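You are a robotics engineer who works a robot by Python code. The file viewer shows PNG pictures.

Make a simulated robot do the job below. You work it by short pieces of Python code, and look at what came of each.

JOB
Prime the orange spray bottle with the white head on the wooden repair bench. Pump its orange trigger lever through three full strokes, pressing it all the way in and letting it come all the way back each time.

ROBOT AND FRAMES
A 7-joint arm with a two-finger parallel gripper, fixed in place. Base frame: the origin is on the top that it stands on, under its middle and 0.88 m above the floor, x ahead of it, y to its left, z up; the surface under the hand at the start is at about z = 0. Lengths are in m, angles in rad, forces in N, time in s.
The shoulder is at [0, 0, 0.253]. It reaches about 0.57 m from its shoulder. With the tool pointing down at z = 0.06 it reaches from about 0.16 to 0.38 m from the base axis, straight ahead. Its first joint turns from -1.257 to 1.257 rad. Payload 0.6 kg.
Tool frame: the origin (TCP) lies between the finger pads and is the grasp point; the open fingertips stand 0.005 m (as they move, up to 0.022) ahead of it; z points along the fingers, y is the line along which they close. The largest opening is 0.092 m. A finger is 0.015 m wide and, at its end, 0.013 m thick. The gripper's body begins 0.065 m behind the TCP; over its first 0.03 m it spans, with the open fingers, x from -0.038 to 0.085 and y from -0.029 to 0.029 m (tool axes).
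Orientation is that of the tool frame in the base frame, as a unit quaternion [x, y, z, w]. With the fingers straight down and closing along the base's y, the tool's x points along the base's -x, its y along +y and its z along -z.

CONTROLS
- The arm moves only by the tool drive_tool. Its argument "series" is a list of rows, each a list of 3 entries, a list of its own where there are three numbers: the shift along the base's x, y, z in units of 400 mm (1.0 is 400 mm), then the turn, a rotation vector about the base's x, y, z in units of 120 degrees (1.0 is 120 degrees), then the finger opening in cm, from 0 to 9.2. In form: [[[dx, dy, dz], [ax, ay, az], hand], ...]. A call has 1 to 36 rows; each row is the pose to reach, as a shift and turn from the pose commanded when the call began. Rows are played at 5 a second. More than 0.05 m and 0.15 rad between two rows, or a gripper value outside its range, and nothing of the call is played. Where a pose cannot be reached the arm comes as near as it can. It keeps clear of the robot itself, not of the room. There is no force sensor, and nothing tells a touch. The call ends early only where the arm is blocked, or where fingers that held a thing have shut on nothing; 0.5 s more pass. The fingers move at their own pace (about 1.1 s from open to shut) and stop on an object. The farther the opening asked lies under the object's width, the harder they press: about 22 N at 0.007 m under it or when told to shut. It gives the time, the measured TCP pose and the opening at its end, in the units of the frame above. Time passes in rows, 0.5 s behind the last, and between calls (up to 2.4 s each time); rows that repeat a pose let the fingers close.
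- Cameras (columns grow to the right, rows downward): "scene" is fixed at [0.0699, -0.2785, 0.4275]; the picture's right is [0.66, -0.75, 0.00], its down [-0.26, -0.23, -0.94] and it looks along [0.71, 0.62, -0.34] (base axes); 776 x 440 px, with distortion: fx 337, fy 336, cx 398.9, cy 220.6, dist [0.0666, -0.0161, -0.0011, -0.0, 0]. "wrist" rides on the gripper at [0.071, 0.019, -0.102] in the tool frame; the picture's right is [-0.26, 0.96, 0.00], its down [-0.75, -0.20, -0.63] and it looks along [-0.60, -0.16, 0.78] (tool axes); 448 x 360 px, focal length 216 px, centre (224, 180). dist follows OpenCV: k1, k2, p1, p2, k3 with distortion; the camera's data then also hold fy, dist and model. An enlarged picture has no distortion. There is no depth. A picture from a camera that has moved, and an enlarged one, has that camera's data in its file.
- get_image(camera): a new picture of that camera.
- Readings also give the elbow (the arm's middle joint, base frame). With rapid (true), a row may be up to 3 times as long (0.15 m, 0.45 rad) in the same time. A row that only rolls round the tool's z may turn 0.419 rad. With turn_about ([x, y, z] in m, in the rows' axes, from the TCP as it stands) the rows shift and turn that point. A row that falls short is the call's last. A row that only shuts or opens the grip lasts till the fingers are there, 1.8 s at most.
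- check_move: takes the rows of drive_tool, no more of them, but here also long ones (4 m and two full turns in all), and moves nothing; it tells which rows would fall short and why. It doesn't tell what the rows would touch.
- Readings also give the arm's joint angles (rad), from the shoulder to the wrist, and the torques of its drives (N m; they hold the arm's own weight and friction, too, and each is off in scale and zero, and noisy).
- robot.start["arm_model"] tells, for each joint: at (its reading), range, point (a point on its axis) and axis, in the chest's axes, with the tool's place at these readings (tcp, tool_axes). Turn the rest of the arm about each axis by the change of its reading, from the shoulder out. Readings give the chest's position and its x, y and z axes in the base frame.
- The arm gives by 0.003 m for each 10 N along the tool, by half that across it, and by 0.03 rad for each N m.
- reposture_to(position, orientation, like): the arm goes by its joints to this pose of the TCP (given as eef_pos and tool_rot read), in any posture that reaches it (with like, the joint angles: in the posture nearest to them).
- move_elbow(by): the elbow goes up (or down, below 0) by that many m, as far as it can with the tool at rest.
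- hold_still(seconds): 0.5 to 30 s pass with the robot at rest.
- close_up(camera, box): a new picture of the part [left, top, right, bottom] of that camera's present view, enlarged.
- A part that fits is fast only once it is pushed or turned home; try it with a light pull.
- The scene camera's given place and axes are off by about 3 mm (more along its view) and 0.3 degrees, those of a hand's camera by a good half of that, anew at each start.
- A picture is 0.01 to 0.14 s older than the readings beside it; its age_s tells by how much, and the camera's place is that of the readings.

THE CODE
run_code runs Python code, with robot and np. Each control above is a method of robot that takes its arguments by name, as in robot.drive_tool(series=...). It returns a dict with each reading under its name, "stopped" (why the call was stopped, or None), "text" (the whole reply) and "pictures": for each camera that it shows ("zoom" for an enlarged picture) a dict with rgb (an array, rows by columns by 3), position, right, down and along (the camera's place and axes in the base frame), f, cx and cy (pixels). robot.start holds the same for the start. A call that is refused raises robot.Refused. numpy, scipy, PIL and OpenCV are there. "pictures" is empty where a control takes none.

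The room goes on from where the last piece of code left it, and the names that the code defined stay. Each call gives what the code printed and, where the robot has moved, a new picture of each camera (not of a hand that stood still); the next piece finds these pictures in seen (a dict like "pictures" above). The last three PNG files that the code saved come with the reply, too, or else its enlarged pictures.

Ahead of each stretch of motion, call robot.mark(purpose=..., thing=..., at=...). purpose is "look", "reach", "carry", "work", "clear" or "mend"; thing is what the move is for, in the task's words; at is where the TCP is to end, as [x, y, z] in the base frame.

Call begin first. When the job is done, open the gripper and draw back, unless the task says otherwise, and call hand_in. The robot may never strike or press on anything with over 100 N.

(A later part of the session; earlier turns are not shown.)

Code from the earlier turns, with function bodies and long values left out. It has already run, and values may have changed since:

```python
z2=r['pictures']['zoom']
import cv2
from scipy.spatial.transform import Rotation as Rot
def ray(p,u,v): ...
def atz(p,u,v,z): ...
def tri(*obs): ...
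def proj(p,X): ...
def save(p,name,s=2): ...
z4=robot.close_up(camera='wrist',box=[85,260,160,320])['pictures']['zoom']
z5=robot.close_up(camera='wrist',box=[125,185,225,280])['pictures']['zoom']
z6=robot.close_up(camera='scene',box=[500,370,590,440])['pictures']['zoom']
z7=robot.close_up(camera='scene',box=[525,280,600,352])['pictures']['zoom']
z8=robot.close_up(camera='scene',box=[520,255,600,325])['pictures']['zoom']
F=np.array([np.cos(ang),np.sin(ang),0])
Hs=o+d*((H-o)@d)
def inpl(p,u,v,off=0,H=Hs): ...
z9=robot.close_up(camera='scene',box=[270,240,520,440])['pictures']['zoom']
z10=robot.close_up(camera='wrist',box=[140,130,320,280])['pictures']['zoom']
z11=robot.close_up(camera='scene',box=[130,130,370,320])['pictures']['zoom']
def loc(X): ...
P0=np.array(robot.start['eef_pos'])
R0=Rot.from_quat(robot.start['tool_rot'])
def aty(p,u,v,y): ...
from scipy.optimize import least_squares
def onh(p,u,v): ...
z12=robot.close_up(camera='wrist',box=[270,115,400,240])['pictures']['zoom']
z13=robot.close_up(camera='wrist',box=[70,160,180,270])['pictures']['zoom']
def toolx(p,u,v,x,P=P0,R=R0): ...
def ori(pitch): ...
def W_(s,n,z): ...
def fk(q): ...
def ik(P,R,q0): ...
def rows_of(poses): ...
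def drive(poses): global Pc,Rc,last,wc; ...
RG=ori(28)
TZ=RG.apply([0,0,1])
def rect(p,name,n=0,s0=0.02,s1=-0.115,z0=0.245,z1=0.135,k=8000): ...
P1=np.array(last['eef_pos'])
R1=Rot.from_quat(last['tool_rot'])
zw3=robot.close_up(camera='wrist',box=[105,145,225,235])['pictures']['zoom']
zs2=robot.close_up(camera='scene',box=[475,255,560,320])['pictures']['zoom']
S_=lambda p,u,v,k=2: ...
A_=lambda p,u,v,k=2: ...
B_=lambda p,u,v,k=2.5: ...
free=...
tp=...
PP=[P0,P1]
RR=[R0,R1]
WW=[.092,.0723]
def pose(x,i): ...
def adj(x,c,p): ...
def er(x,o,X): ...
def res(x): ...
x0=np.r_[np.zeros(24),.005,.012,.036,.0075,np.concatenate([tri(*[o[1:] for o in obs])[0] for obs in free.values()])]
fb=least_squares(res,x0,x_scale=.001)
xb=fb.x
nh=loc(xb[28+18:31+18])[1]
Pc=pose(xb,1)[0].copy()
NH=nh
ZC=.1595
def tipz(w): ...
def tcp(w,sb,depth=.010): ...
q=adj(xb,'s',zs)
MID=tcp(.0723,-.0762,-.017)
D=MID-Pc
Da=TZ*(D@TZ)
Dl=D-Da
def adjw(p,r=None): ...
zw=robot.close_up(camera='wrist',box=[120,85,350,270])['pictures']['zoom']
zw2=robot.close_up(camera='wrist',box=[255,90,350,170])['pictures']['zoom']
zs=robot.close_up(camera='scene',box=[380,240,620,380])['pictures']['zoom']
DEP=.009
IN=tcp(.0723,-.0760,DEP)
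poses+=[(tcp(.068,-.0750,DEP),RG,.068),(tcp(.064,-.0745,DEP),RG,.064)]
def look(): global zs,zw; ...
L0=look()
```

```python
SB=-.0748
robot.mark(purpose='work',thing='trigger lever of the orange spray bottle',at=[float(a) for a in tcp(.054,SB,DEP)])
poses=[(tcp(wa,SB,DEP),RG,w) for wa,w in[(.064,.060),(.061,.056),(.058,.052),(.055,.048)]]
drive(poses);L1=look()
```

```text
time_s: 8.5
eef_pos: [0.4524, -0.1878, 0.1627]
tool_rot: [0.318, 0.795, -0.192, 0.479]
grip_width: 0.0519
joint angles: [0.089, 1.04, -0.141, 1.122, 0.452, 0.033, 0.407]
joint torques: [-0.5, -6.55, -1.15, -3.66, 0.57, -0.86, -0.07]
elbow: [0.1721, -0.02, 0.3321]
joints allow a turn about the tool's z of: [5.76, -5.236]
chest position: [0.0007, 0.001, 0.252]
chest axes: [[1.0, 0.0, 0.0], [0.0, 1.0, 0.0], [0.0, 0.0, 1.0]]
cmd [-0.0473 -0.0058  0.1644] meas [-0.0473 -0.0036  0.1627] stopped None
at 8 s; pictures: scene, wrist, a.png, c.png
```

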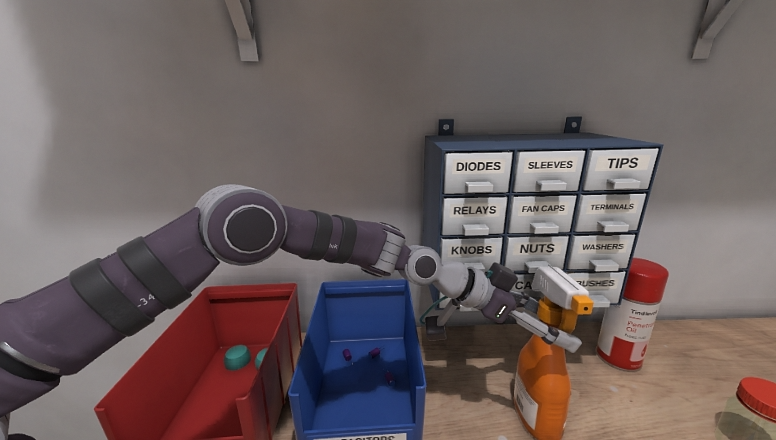

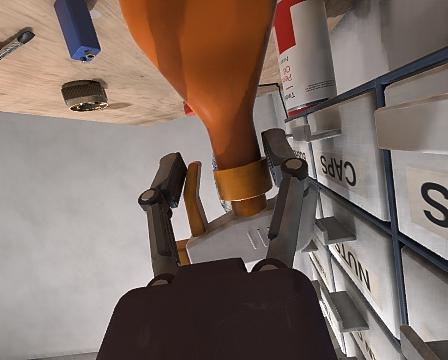

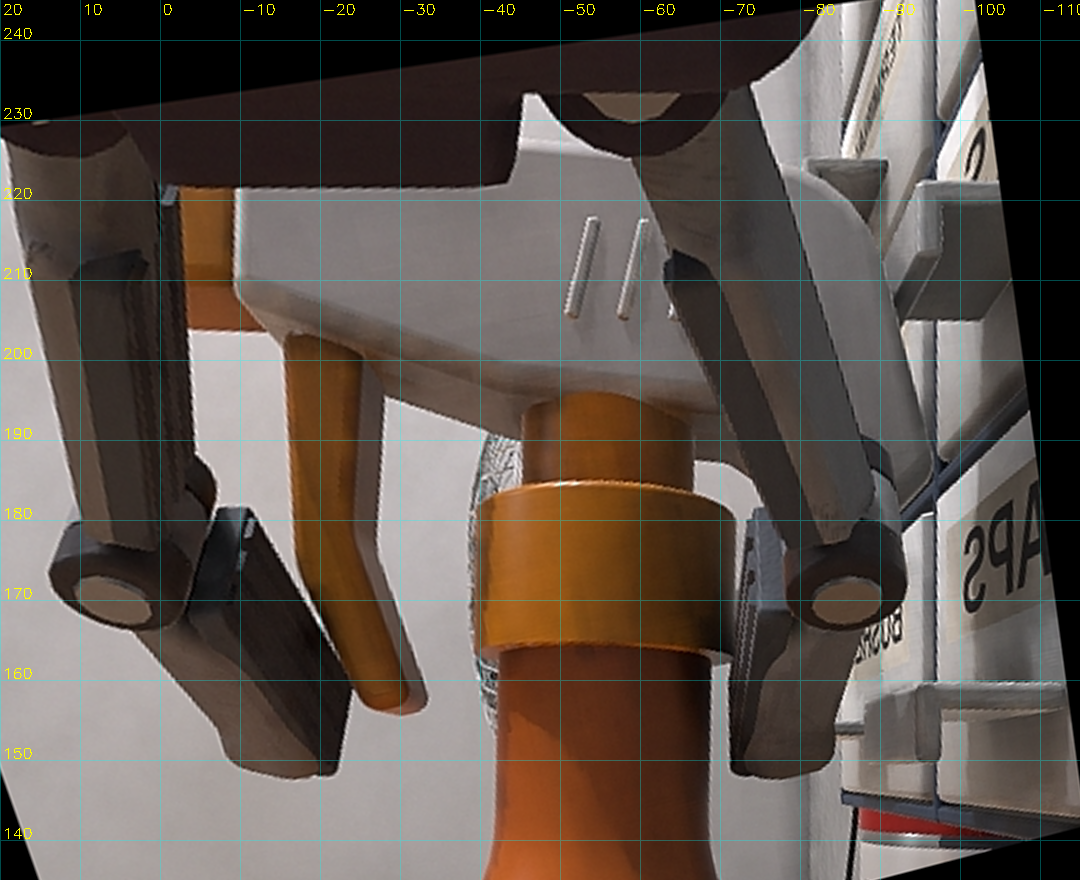

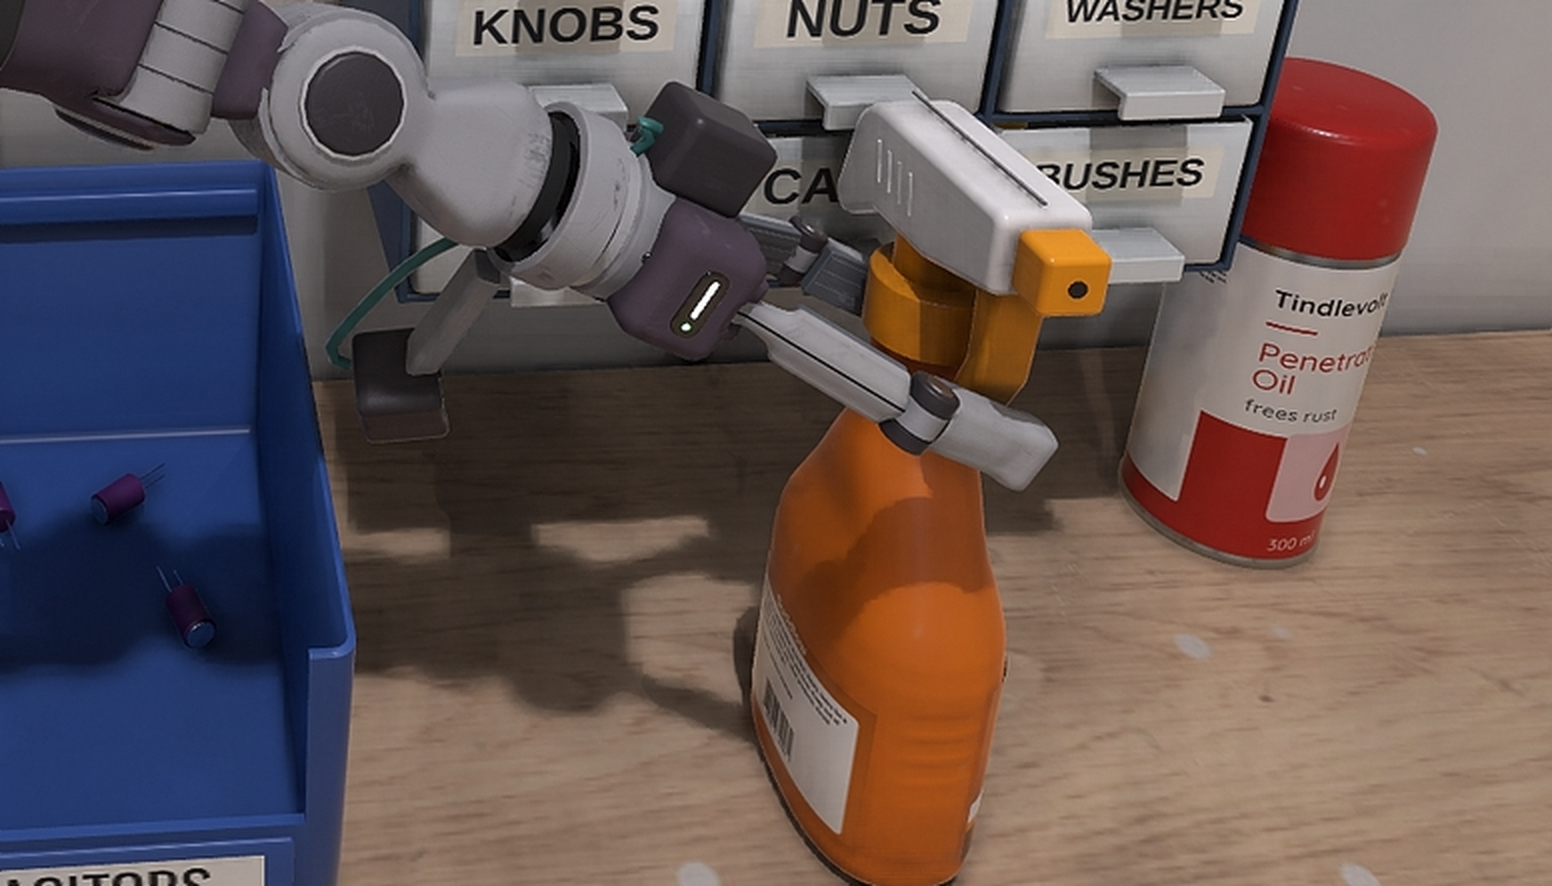

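```python
robot.mark(purpose='work',thing='trigger lever of the orange spray bottle',at=[float(a) for a in tcp(.051,SB,DEP)])
poses=[(tcp(wa,SB,DEP),RG,w) for wa,w in[(.053,.044),(.051,.040)]]
drive(poses);L2=look()
```

```text
time_s: 9.1
eef_pos: [0.4529, -0.1871, 0.163]
tool_rot: [0.319, 0.796, -0.191, 0.479]
grip_width: 0.0507
joint angles: [0.087, 1.044, -0.141, 1.115, 0.456, 0.04, 0.408]
joint torques: [-2.07, -7.9, 0.14, -4.18, -0.08, -1.41, -0.1]
elbow: [0.175, -0.0173, 0.3283]
joints allow a turn about the tool's z of: [5.934, -5.236]
chest position: [0.0007, 0.001, 0.252]
chest axes: [[1.0, 0.0, 0.0], [0.0, 1.0, 0.0], [0.0, 0.0, 1.0]]
cmd [-0.0493 -0.0064  0.1647] meas [-0.0481 -0.0037  0.163 ] stopped None
at 9 s; pictures: scene, wrist, a.png, c.png
```

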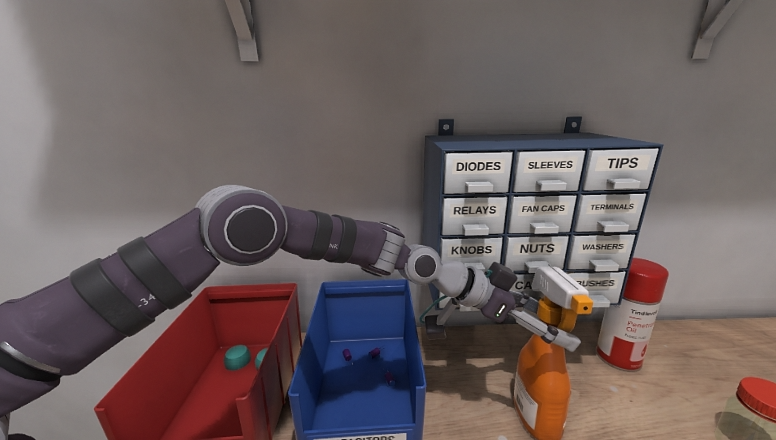

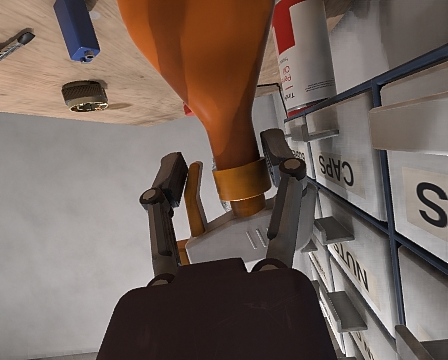

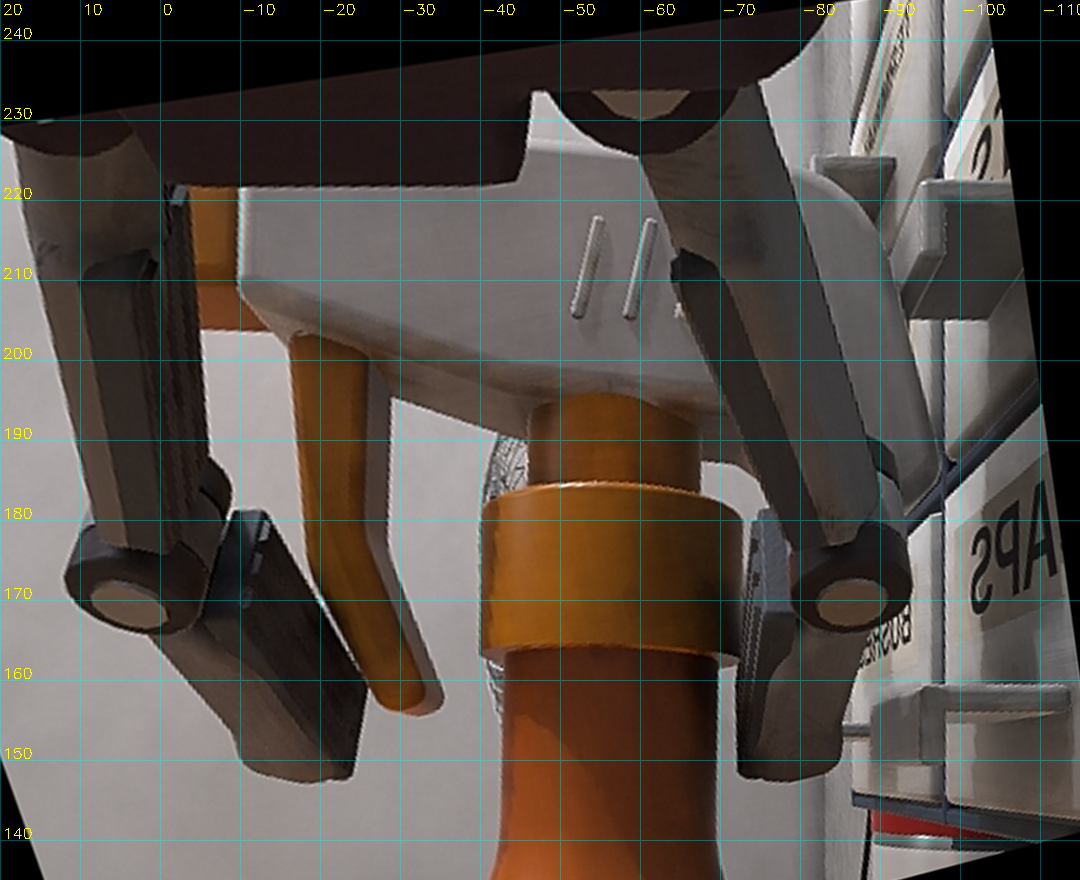

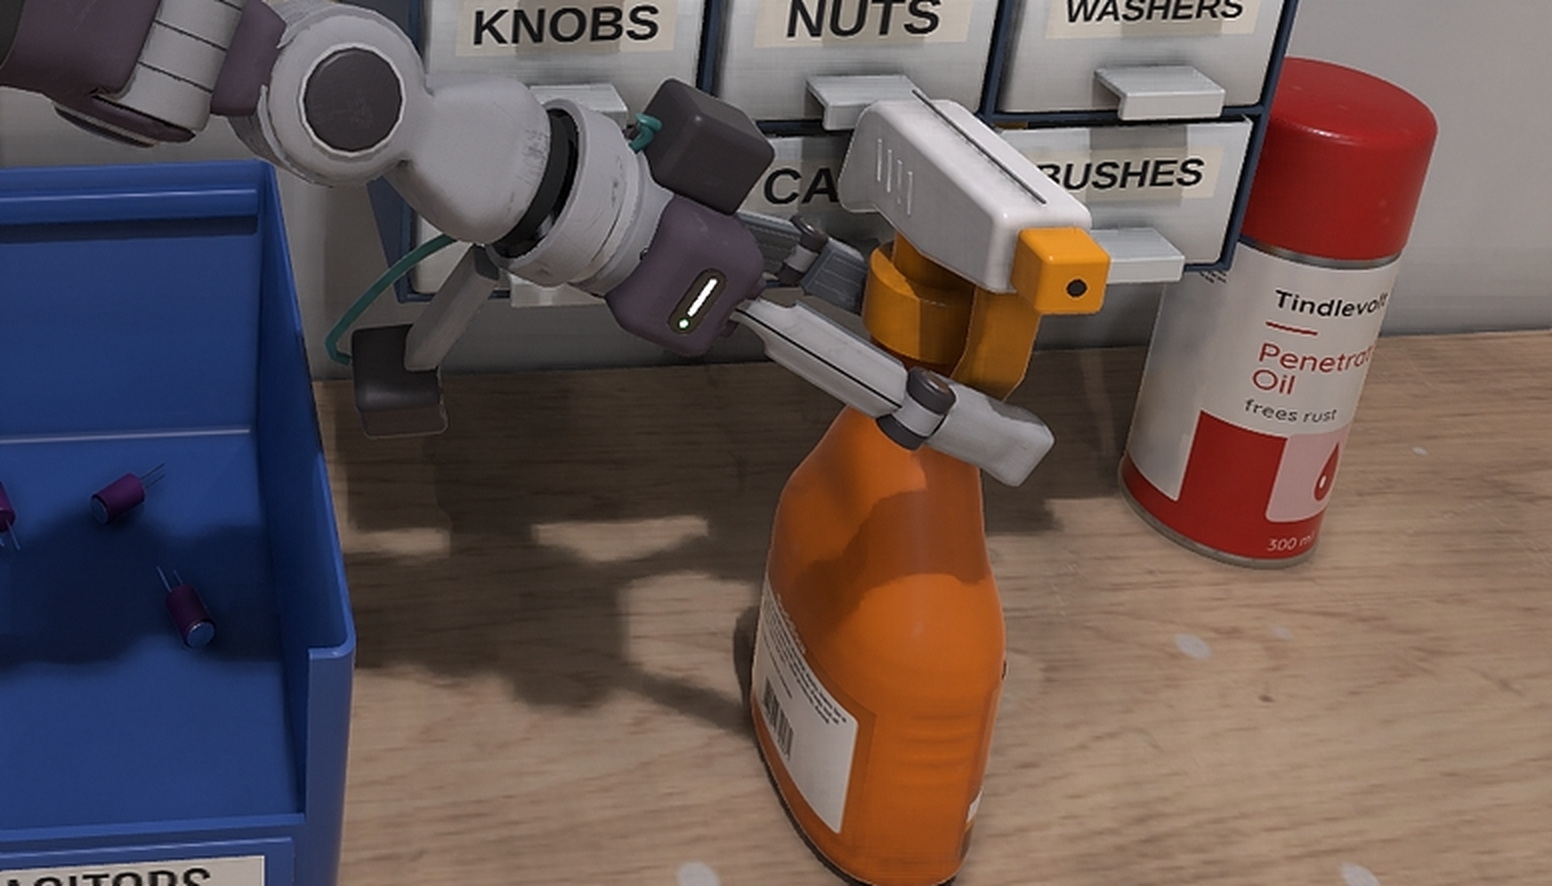

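```python
def edges(raw,k=8000,s0=.02,z0=.245):
    im=cv2.GaussianBlur(raw.astype(np.float32),(0,0),1);m=(im[...,0]-im[...,2])/(im[...,0]+im[...,2]+1)
    def line(za,zb,sa,sb):
        out=[]
        for y in range(int((z0-za)*k),int((z0-zb)*k)):
            xa,xb_=int((s0-sa)*k),int((s0-sb)*k);st=1 if xb_>xa else -1
            i=np.nonzero(m[y,xa:xb_:st]>.25)[0]
            if len(i): out.append((y,xa+st*i[0]))
        out=np.array(out);c=np.polyfit(out[:,0],out[:,1],1);return np.arctan(c[0]),s0-out[:,1].mean()/k
    t=line(.198,.180,-.005,-.03);c1=line(.179,.166,-.0335,-.05);c2=line(.179,.166,-.08,-.06)
    return dict(trig=round(t[0],3),tilt=round((c1[0]+c2[0])/2,3),rel=round(t[0]-(c1[0]+c2[0])/2,3),s_trig=round(t[1],4),collar_back=round(c2[1],4),gap=round(t[1]-(c1[1]+c2[1])/2,4))
L3=look()
for L in(L0,L1,L2,L3): print(edges(L[0]))
for L,uv in((L0,(832,817)),(L2,(842,832))): print(loc(atz(adj(xb,'s',L[2]),uv[0]/2,uv[1]/2,.0153)),loc(atz(adj(xb,'s',L[2]),uv[0]/2,uv[1]/2,.0173)))
r=robot.close_up(camera='wrist',box=[150,135,240,215]);print(r['text']);save(r['pictures']['zoom'],'b.png',2.5)
```

```text
{'trig': np.float64(-0.235), 'tilt': np.float64(-0.013), 'rel': np.float64(-0.221), 's_trig': np.float64(-0.0134), 'collar_back': np.float64(-0.0731), 'gap': np.float64(0.0442)}
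{'trig': np.float64(-0.533), 'tilt': np.float64(0.249), 'rel': np.float64(-0.782), 's_trig': np.float64(-0.0133), 'collar_back': np.float64(-0.0738), 'gap': np.float64(0.0433)}
{'trig': np.float64(-0.54), 'tilt': np.float64(0.254), 'rel': np.float64(-0.794), 's_trig': np.float64(-0.0117), 'collar_back': np.float64(-0.0747), 'gap': np.float64(0.0458)}
{'trig': np.float64(-0.478), 'tilt': np.float64(0.253), 'rel': np.float64(-0.731), 's_trig': np.float64(-0.0135), 'collar_back': np.float64(-0.0746), 'gap': np.float64(0.0439)}
[-0.0291 -0.0142  0.0153] [-0.0275 -0.0152  0.0173]
[-0.0242 -0.0135  0.0153] [-0.0227 -0.0145  0.0173]
4.50 times; it has an f, cx and cy of its own
at 9 s; pictures: a.png, c.png, b.png
```

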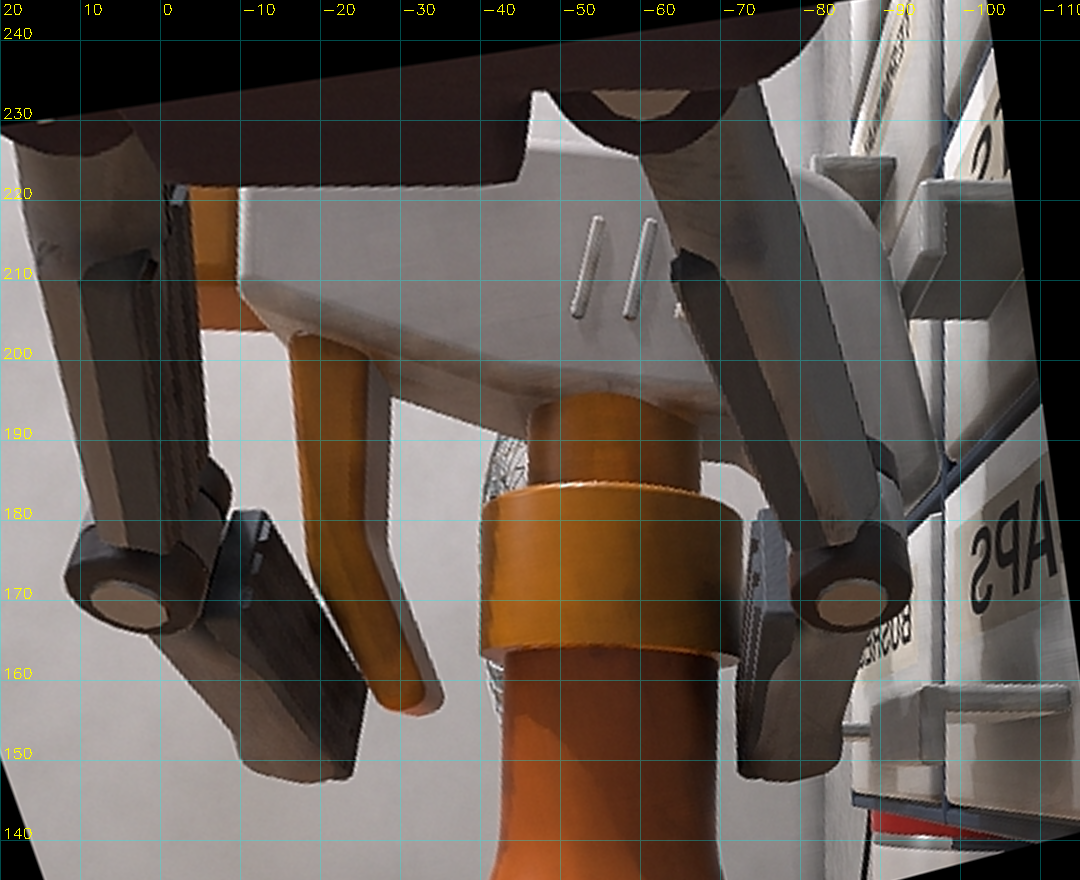

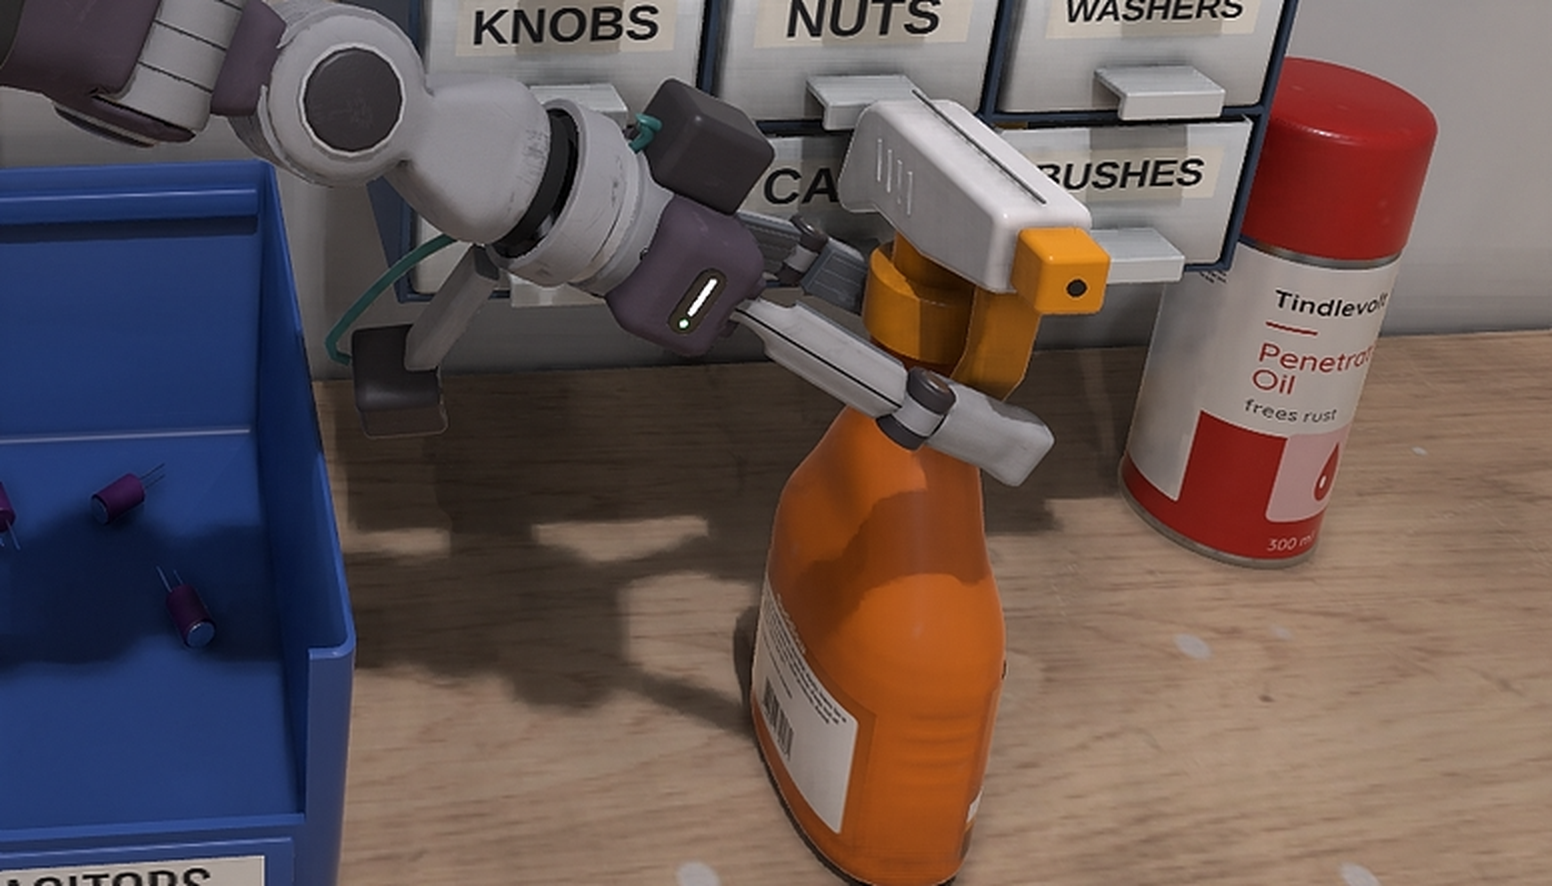

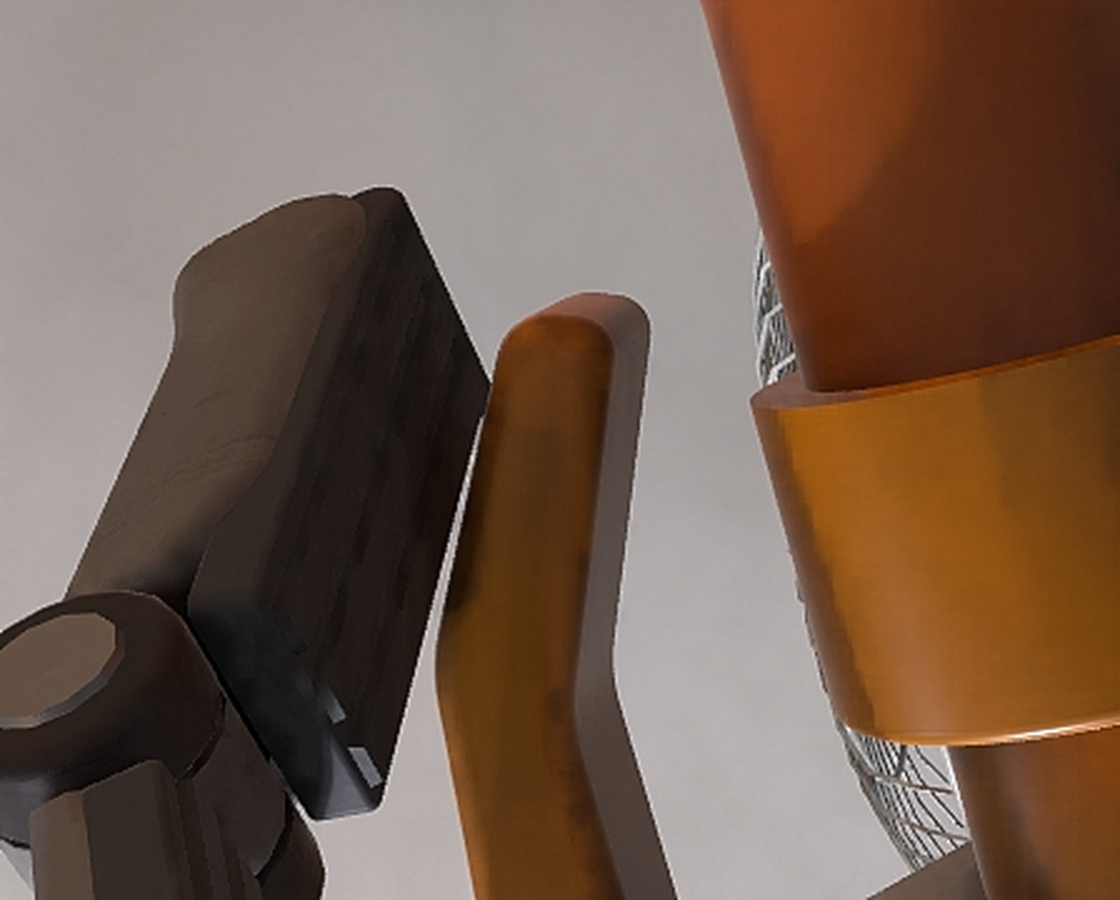

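```python
def edges(raw,k=8000,s0=.02,z0=.245):
    im=cv2.GaussianBlur(raw.astype(np.float32),(0,0),1);df=im[...,0]-im[...,2];m=(df/(im[...,0]+im[...,2]+1)>.25)&(df>32)
    def line(za,zb,sa,sb):
        out=[]
        for y in range(int((z0-za)*k),int((z0-zb)*k)):
            xa,xb_=int((s0-sa)*k),int((s0-sb)*k);st=1 if xb_>xa else -1
            i=np.nonzero(m[y,xa:xb_:st])[0]
            if len(i): out.append((y,xa+st*i[0]))
        out=np.array(out);c=np.polyfit(out[:,0],out[:,1],1);return float(np.arctan(c[0])),float(s0-out[:,1].mean()/k)
    t=line(.198,.180,0.002,-.03);c1=line(.179,.167,-.033,-.05)
    return dict(trig=round(t[0],3),tilt=round(c1[0],3),collar_front=round(c1[1],4),gap=round(t[1]-c1[1],4))
for L in(L0,L1,L2,L3): print(edges(L[0]))
poses=[(tcp(wa,sb,DEP),RG,w) for wa,sb,w in[(.051,-.0745,.048),(.053,-.074,.052),(.057,-.0735,.056),(.060,-.073,.060),(.064,-.073,.065),(.071,-.0735,.071)]]
robot.mark(purpose='work',thing='trigger lever of the orange spray bottle',at=[float(a) for a in poses[-1][0]])
drive(poses);L4=look();print(edges(L4[0]))
```

```text
{'trig': -0.235, 'tilt': 0.001, 'collar_front': -0.0421, 'gap': 0.0287}
{'trig': 0.053, 'tilt': -0.036, 'collar_front': -0.0395, 'gap': 0.0233}
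{'trig': 0.084, 'tilt': -0.026, 'collar_front': -0.0402, 'gap': 0.023}
{'trig': 0.084, 'tilt': -0.027, 'collar_front': -0.0403, 'gap': 0.023}
time_s: 10.8
eef_pos: [0.4483, -0.1957, 0.1618]
tool_rot: [0.317, 0.796, -0.191, 0.479]
grip_width: 0.0718
joint angles: [0.113, 1.035, -0.147, 1.14, 0.428, 0.012, 0.403]
joint torques: [0.5, -6.05, -0.95, -2.85, 0.28, -0.59, -0.06]
elbow: [0.1734, -0.0252, 0.3319]
joints allow a turn about the tool's z of: [5.585, -5.236]
chest position: [0.0007, 0.001, 0.252]
chest axes: [[1.0, 0.0, 0.0], [0.0, 1.0, 0.0], [0.0, 0.0, 1.0]]
cmd [-0.038  -0.0021  0.1624] meas [-0.0387 -0.0011  0.1618] stopped None
{'trig': -0.255, 'tilt': -0.003, 'collar_front': -0.0391, 'gap': 0.0291}
at 11 s; pictures: scene, wrist, a.png, c.png
```

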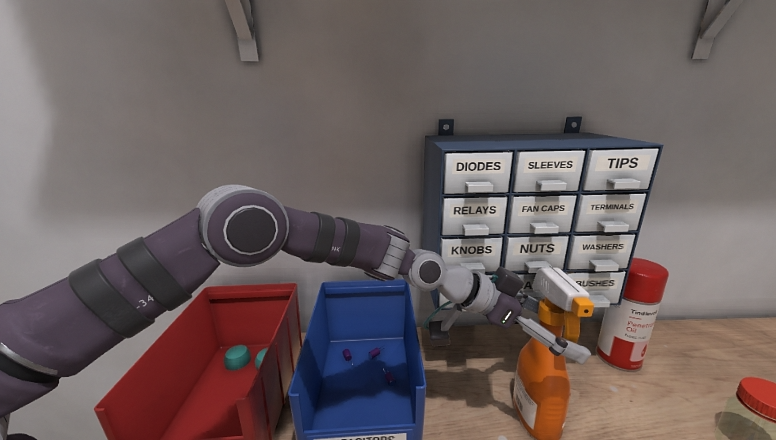

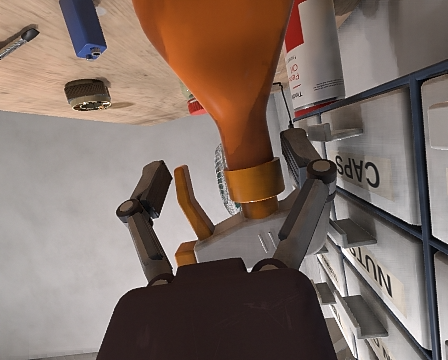

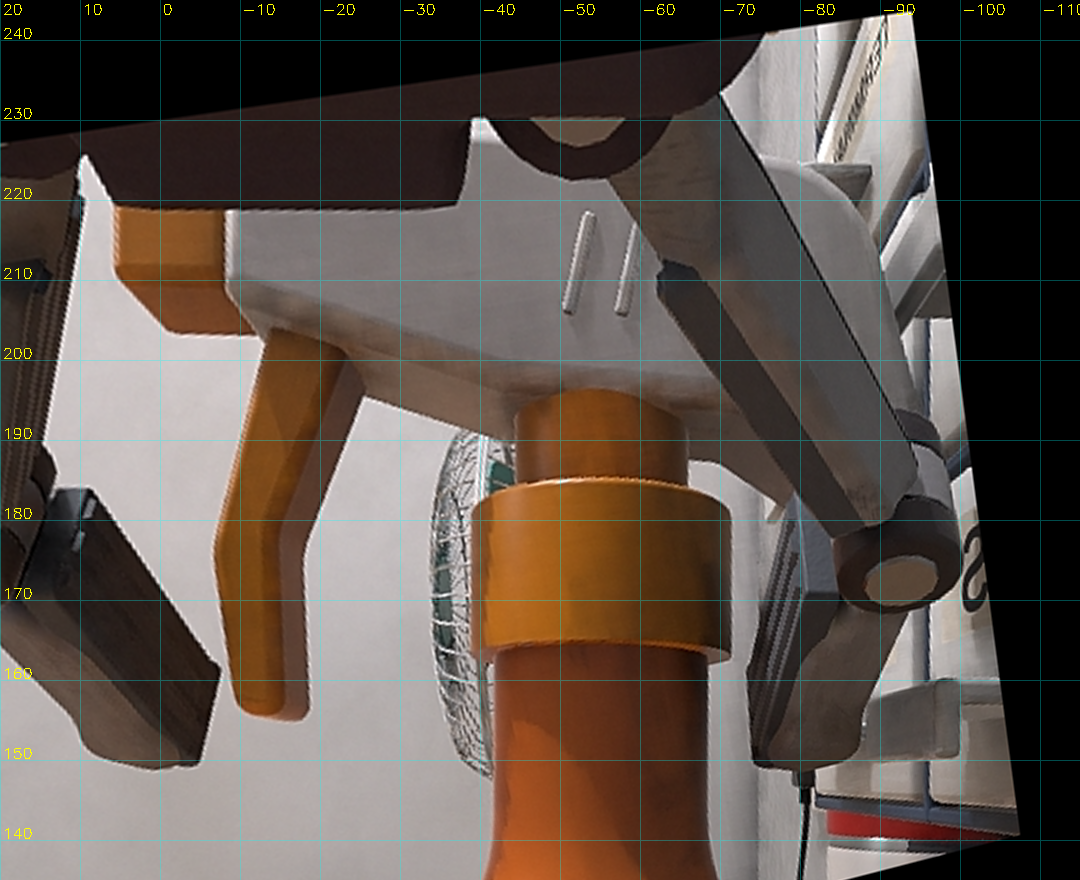

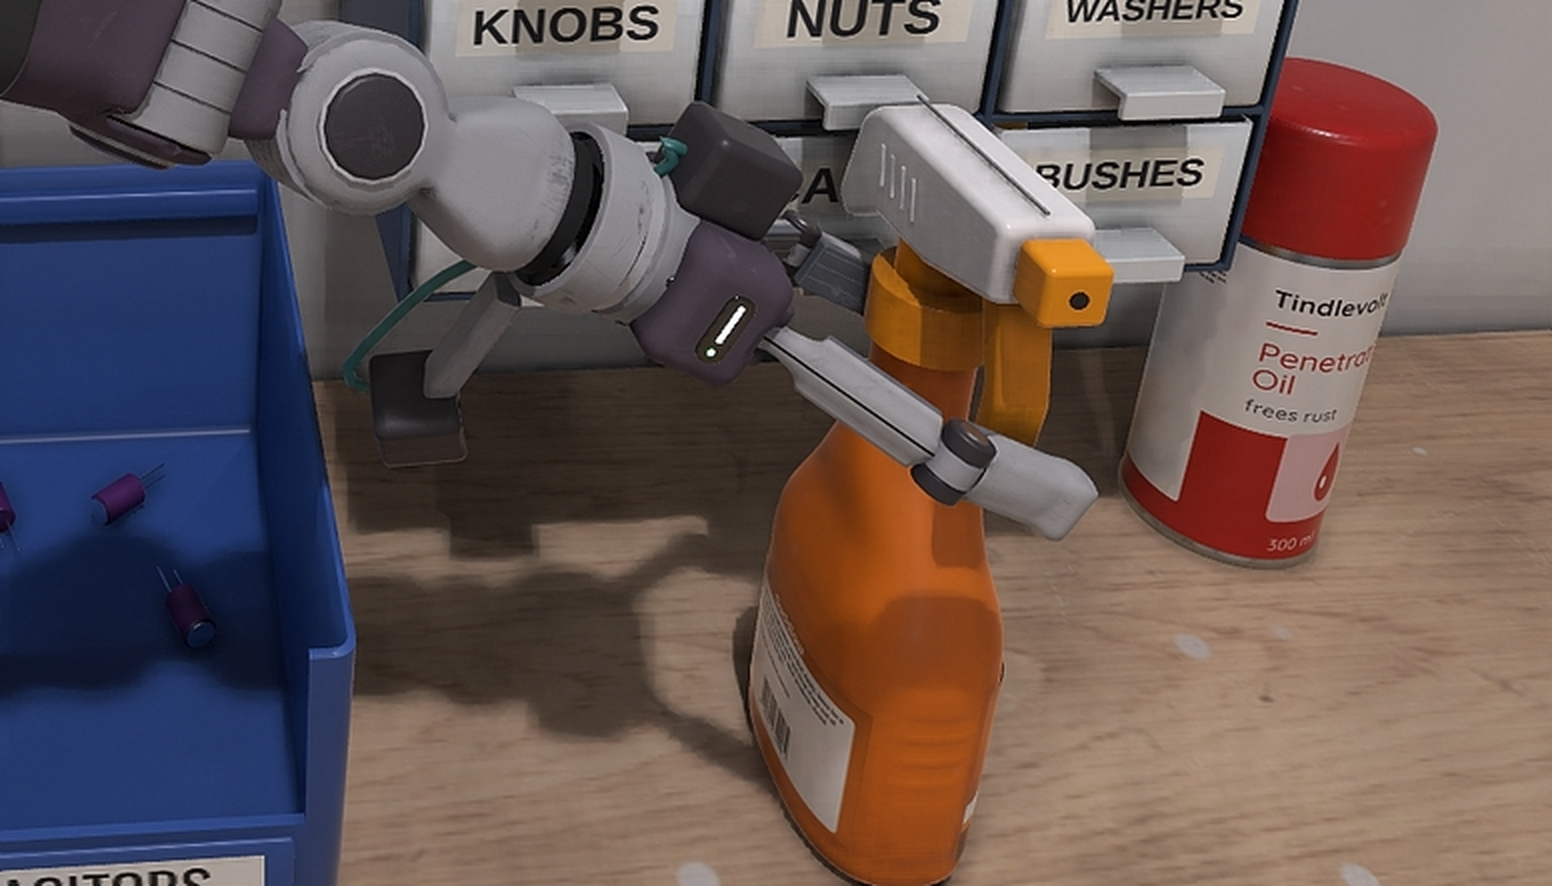

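```python
ZC=.157;SB=-.0716
def press(SB):
    poses=[(tcp(wa,SB,DEP),RG,w) for wa,w in[(.066,.067),(.065,.064),(.063,.060),(.060,.056),(.056,.052),(.053,.048),(.051,.044),(.051,.040)] if w<wc-.0025]
    robot.mark(purpose='work',thing='trigger lever of the orange spray bottle',at=[float(a) for a in poses[-1][0]])
    drive(poses)
press(SB);L5=look();print(edges(L5[0]))
```

```text
time_s: 13.2
eef_pos: [0.4516, -0.1876, 0.1614]
tool_rot: [0.318, 0.795, -0.188, 0.481]
grip_width: 0.0489
joint angles: [0.093, 1.042, -0.138, 1.133, 0.45, 0.017, 0.417]
joint torques: [0.62, -6.24, -0.97, -2.49, 0.56, -0.65, -0.14]
elbow: [0.1745, -0.0177, 0.3319]
joints allow a turn about the tool's z of: [5.76, -5.236]
chest position: [0.0007, 0.001, 0.252]
chest axes: [[1.0, 0.0, 0.0], [0.0, 1.0, 0.0], [0.0, 0.0, 1.0]]
cmd [-0.0461 -0.0064  0.1622] meas [-0.0469 -0.0043  0.1614] stopped None
{'trig': 0.069, 'tilt': -0.046, 'collar_front': -0.0403, 'gap': 0.0226}
at 13 s; pictures: scene, wrist, a.png, c.png
```

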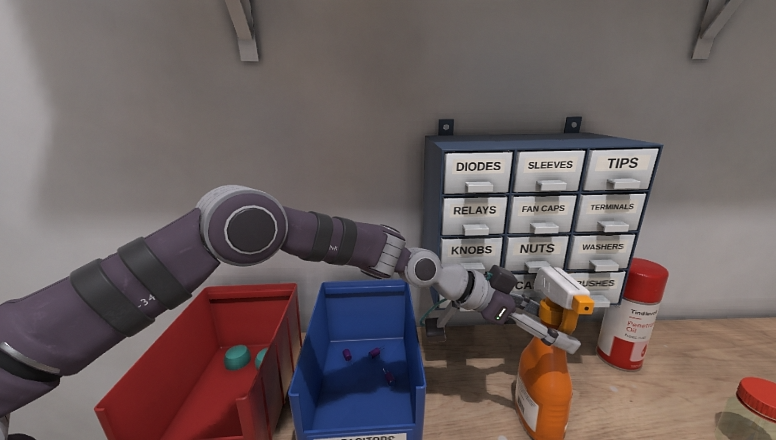

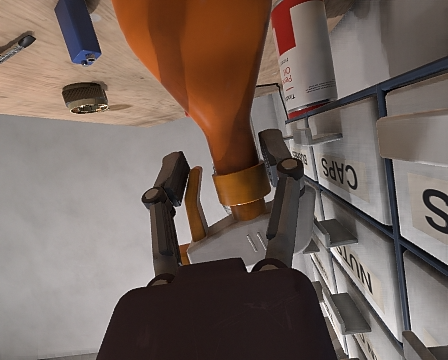

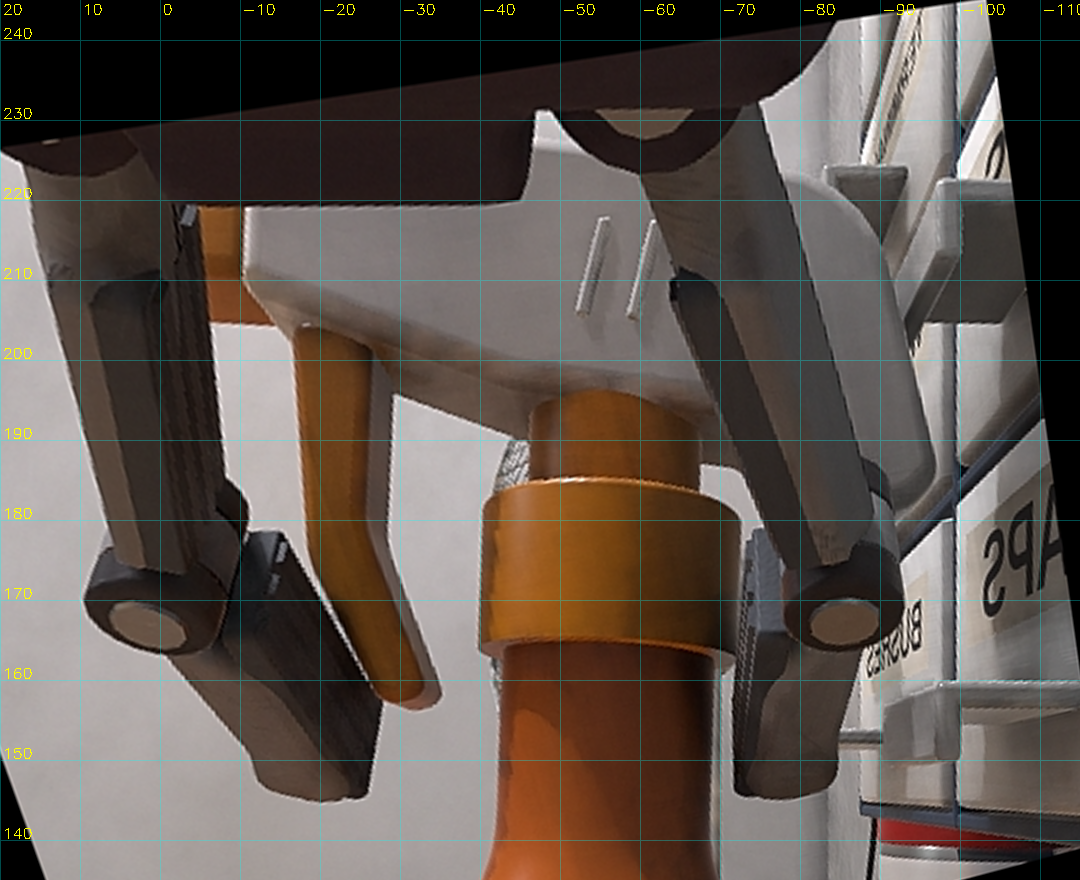

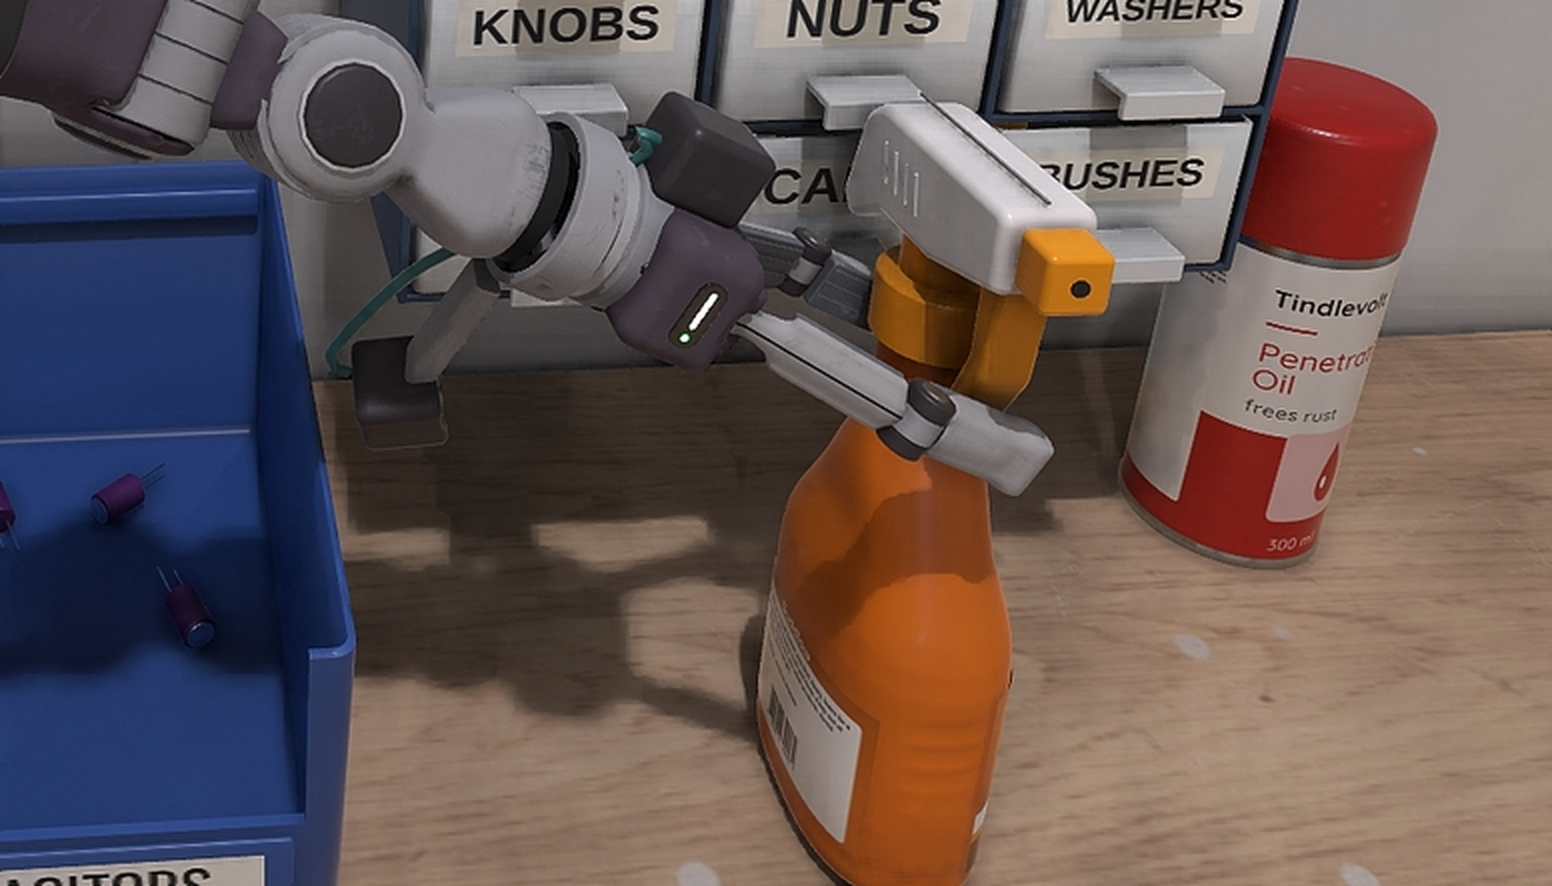

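```python
def release(SB):
    poses=[(tcp(wa,SB+d,DEP),RG,w) for wa,d,w in[(.051,.0002,.048),(.053,.0006,.052),(.057,.0011,.056),(.060,.0016,.060),(.064,.0018,.065),(.071,.0018,.071)]]
    robot.mark(purpose='work',thing='trigger lever of the orange spray bottle',at=[float(a) for a in poses[-1][0]])
    drive(poses)
release(SB);L6=look();print(edges(L6[0]))
```

```text
time_s: 14.9
eef_pos: [0.4459, -0.1985, 0.1581]
tool_rot: [0.318, 0.796, -0.19, 0.478]
grip_width: 0.0713
joint angles: [0.126, 1.033, -0.147, 1.161, 0.419, -0.007, 0.407]
joint torques: [0.52, -6.35, -0.61, -2.48, 0.3, -0.65, 0.04]
elbow: [0.1752, -0.0268, 0.3296]
joints allow a turn about the tool's z of: [5.585, -5.236]
chest position: [0.0007, 0.001, 0.252]
chest axes: [[1.0, 0.0, 0.0], [0.0, 1.0, 0.0], [0.0, 0.0, 1.0]]
cmd [-0.0343 -0.0021  0.1599] meas [-0.035  -0.001   0.1581] stopped None
{'trig': -0.252, 'tilt': -0.005, 'collar_front': -0.0366, 'gap': 0.0289}
at 15 s; pictures: scene, wrist, a.png, c.png
```

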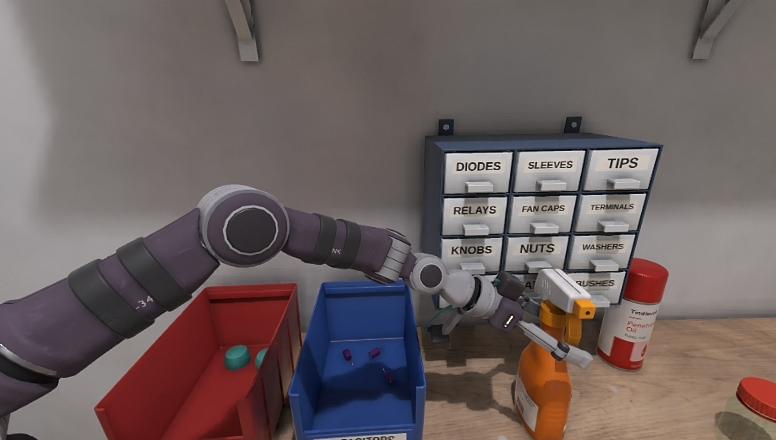

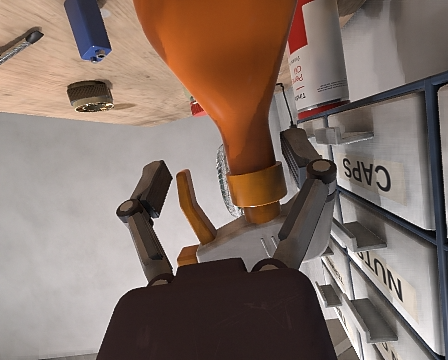

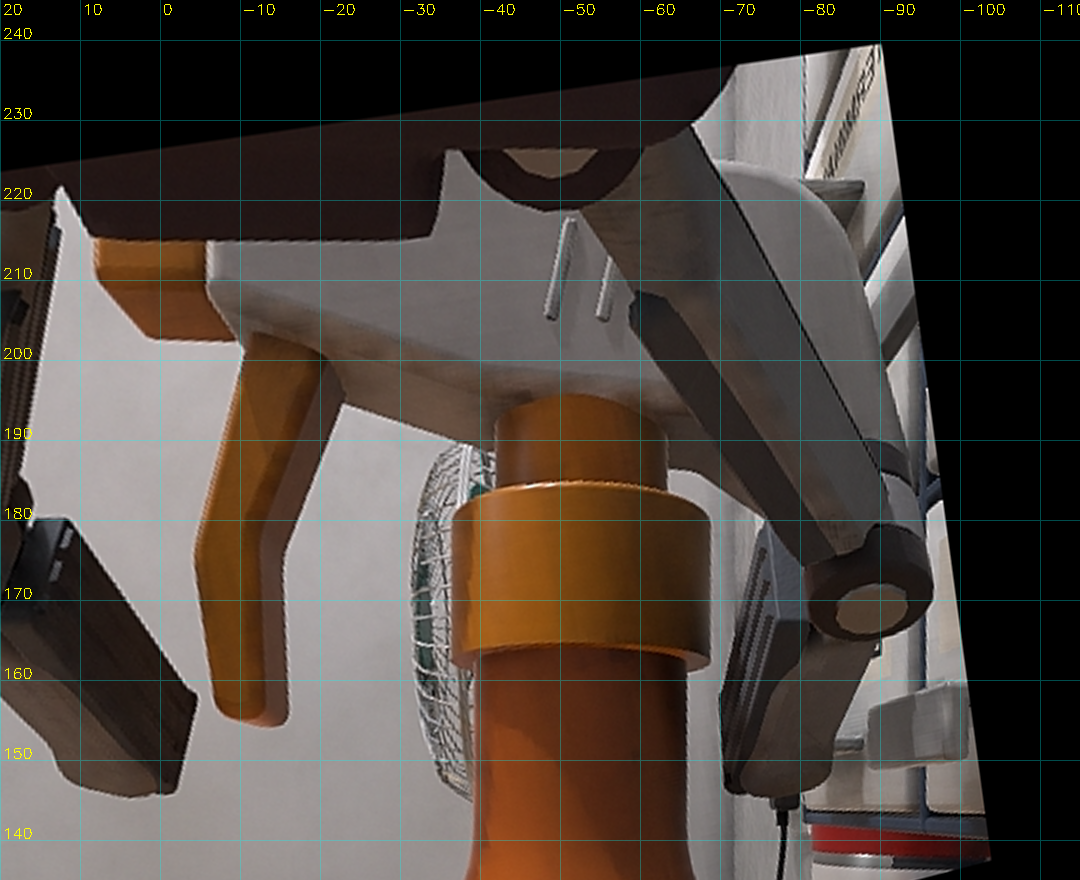

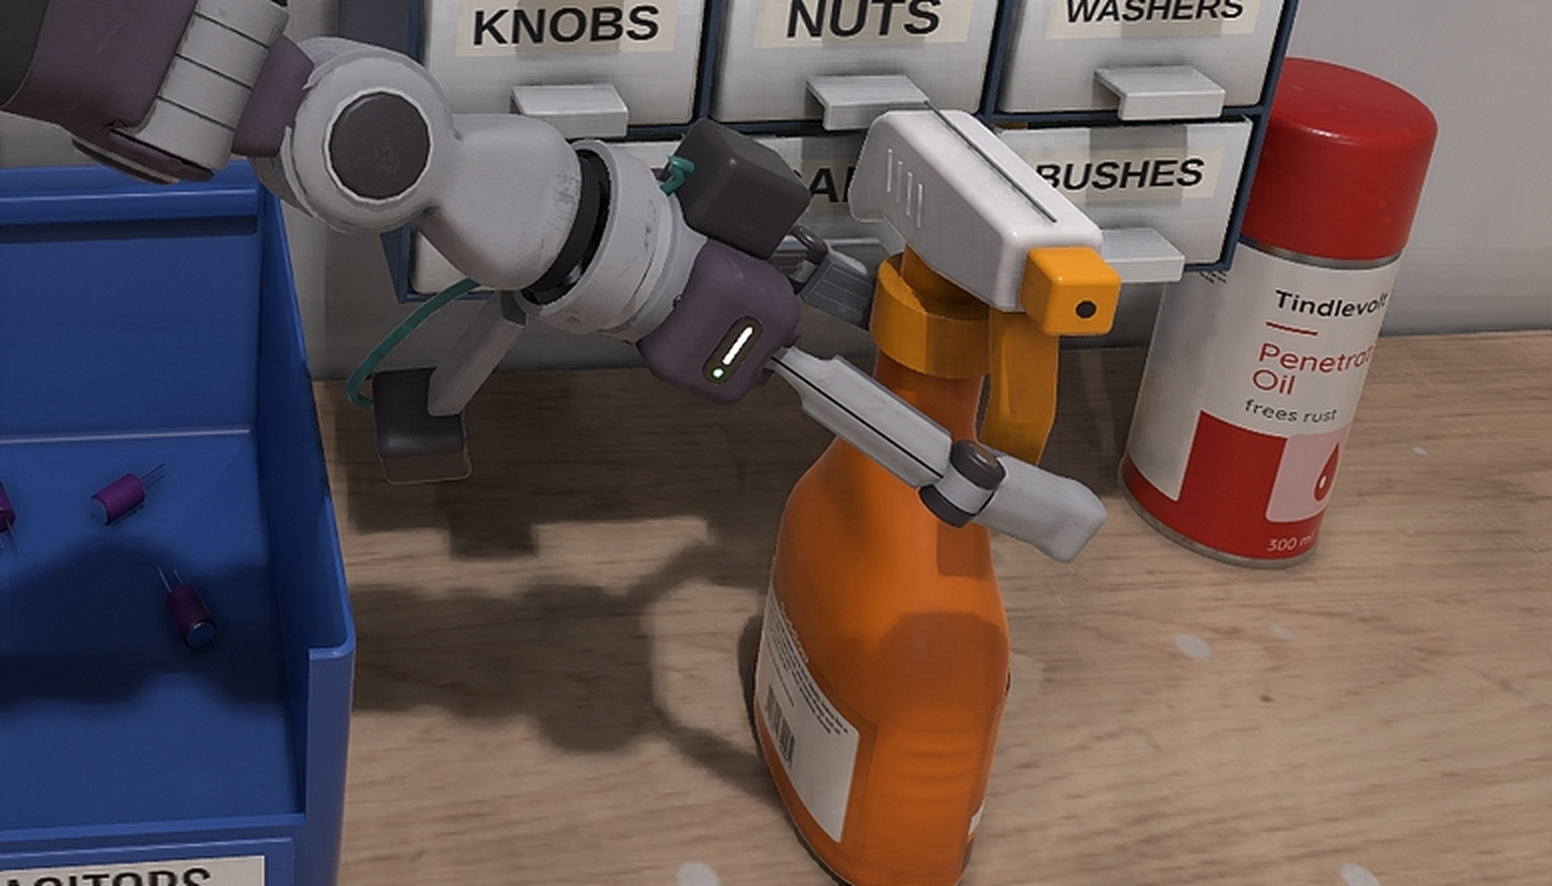

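```python
ZC=.158;SB=-.0692
press(SB);L7=look();print(edges(L7[0]))
```

```text
time_s: 17.1
eef_pos: [0.4497, -0.1901, 0.1622]
tool_rot: [0.318, 0.796, -0.19, 0.48]
grip_width: 0.0498
joint angles: [0.096, 1.031, -0.141, 1.143, 0.447, 0.017, 0.412]
joint torques: [0.1, -6.0, -0.85, -2.19, 0.62, -0.51, -0.17]
elbow: [0.1716, -0.0195, 0.3292]
joints allow a turn about the tool's z of: [5.76, -5.236]
chest position: [0.0007, 0.001, 0.252]
chest axes: [[1.0, 0.0, 0.0], [0.0, 1.0, 0.0], [0.0, 0.0, 1.0]]
cmd [-0.0437 -0.0064  0.1632] meas [-0.0438 -0.004   0.1622] stopped None
{'trig': 0.067, 'tilt': -0.05, 'collar_front': -0.0366, 'gap': 0.0229}
at 17 s; pictures: scene, wrist, a.png, c.png
```

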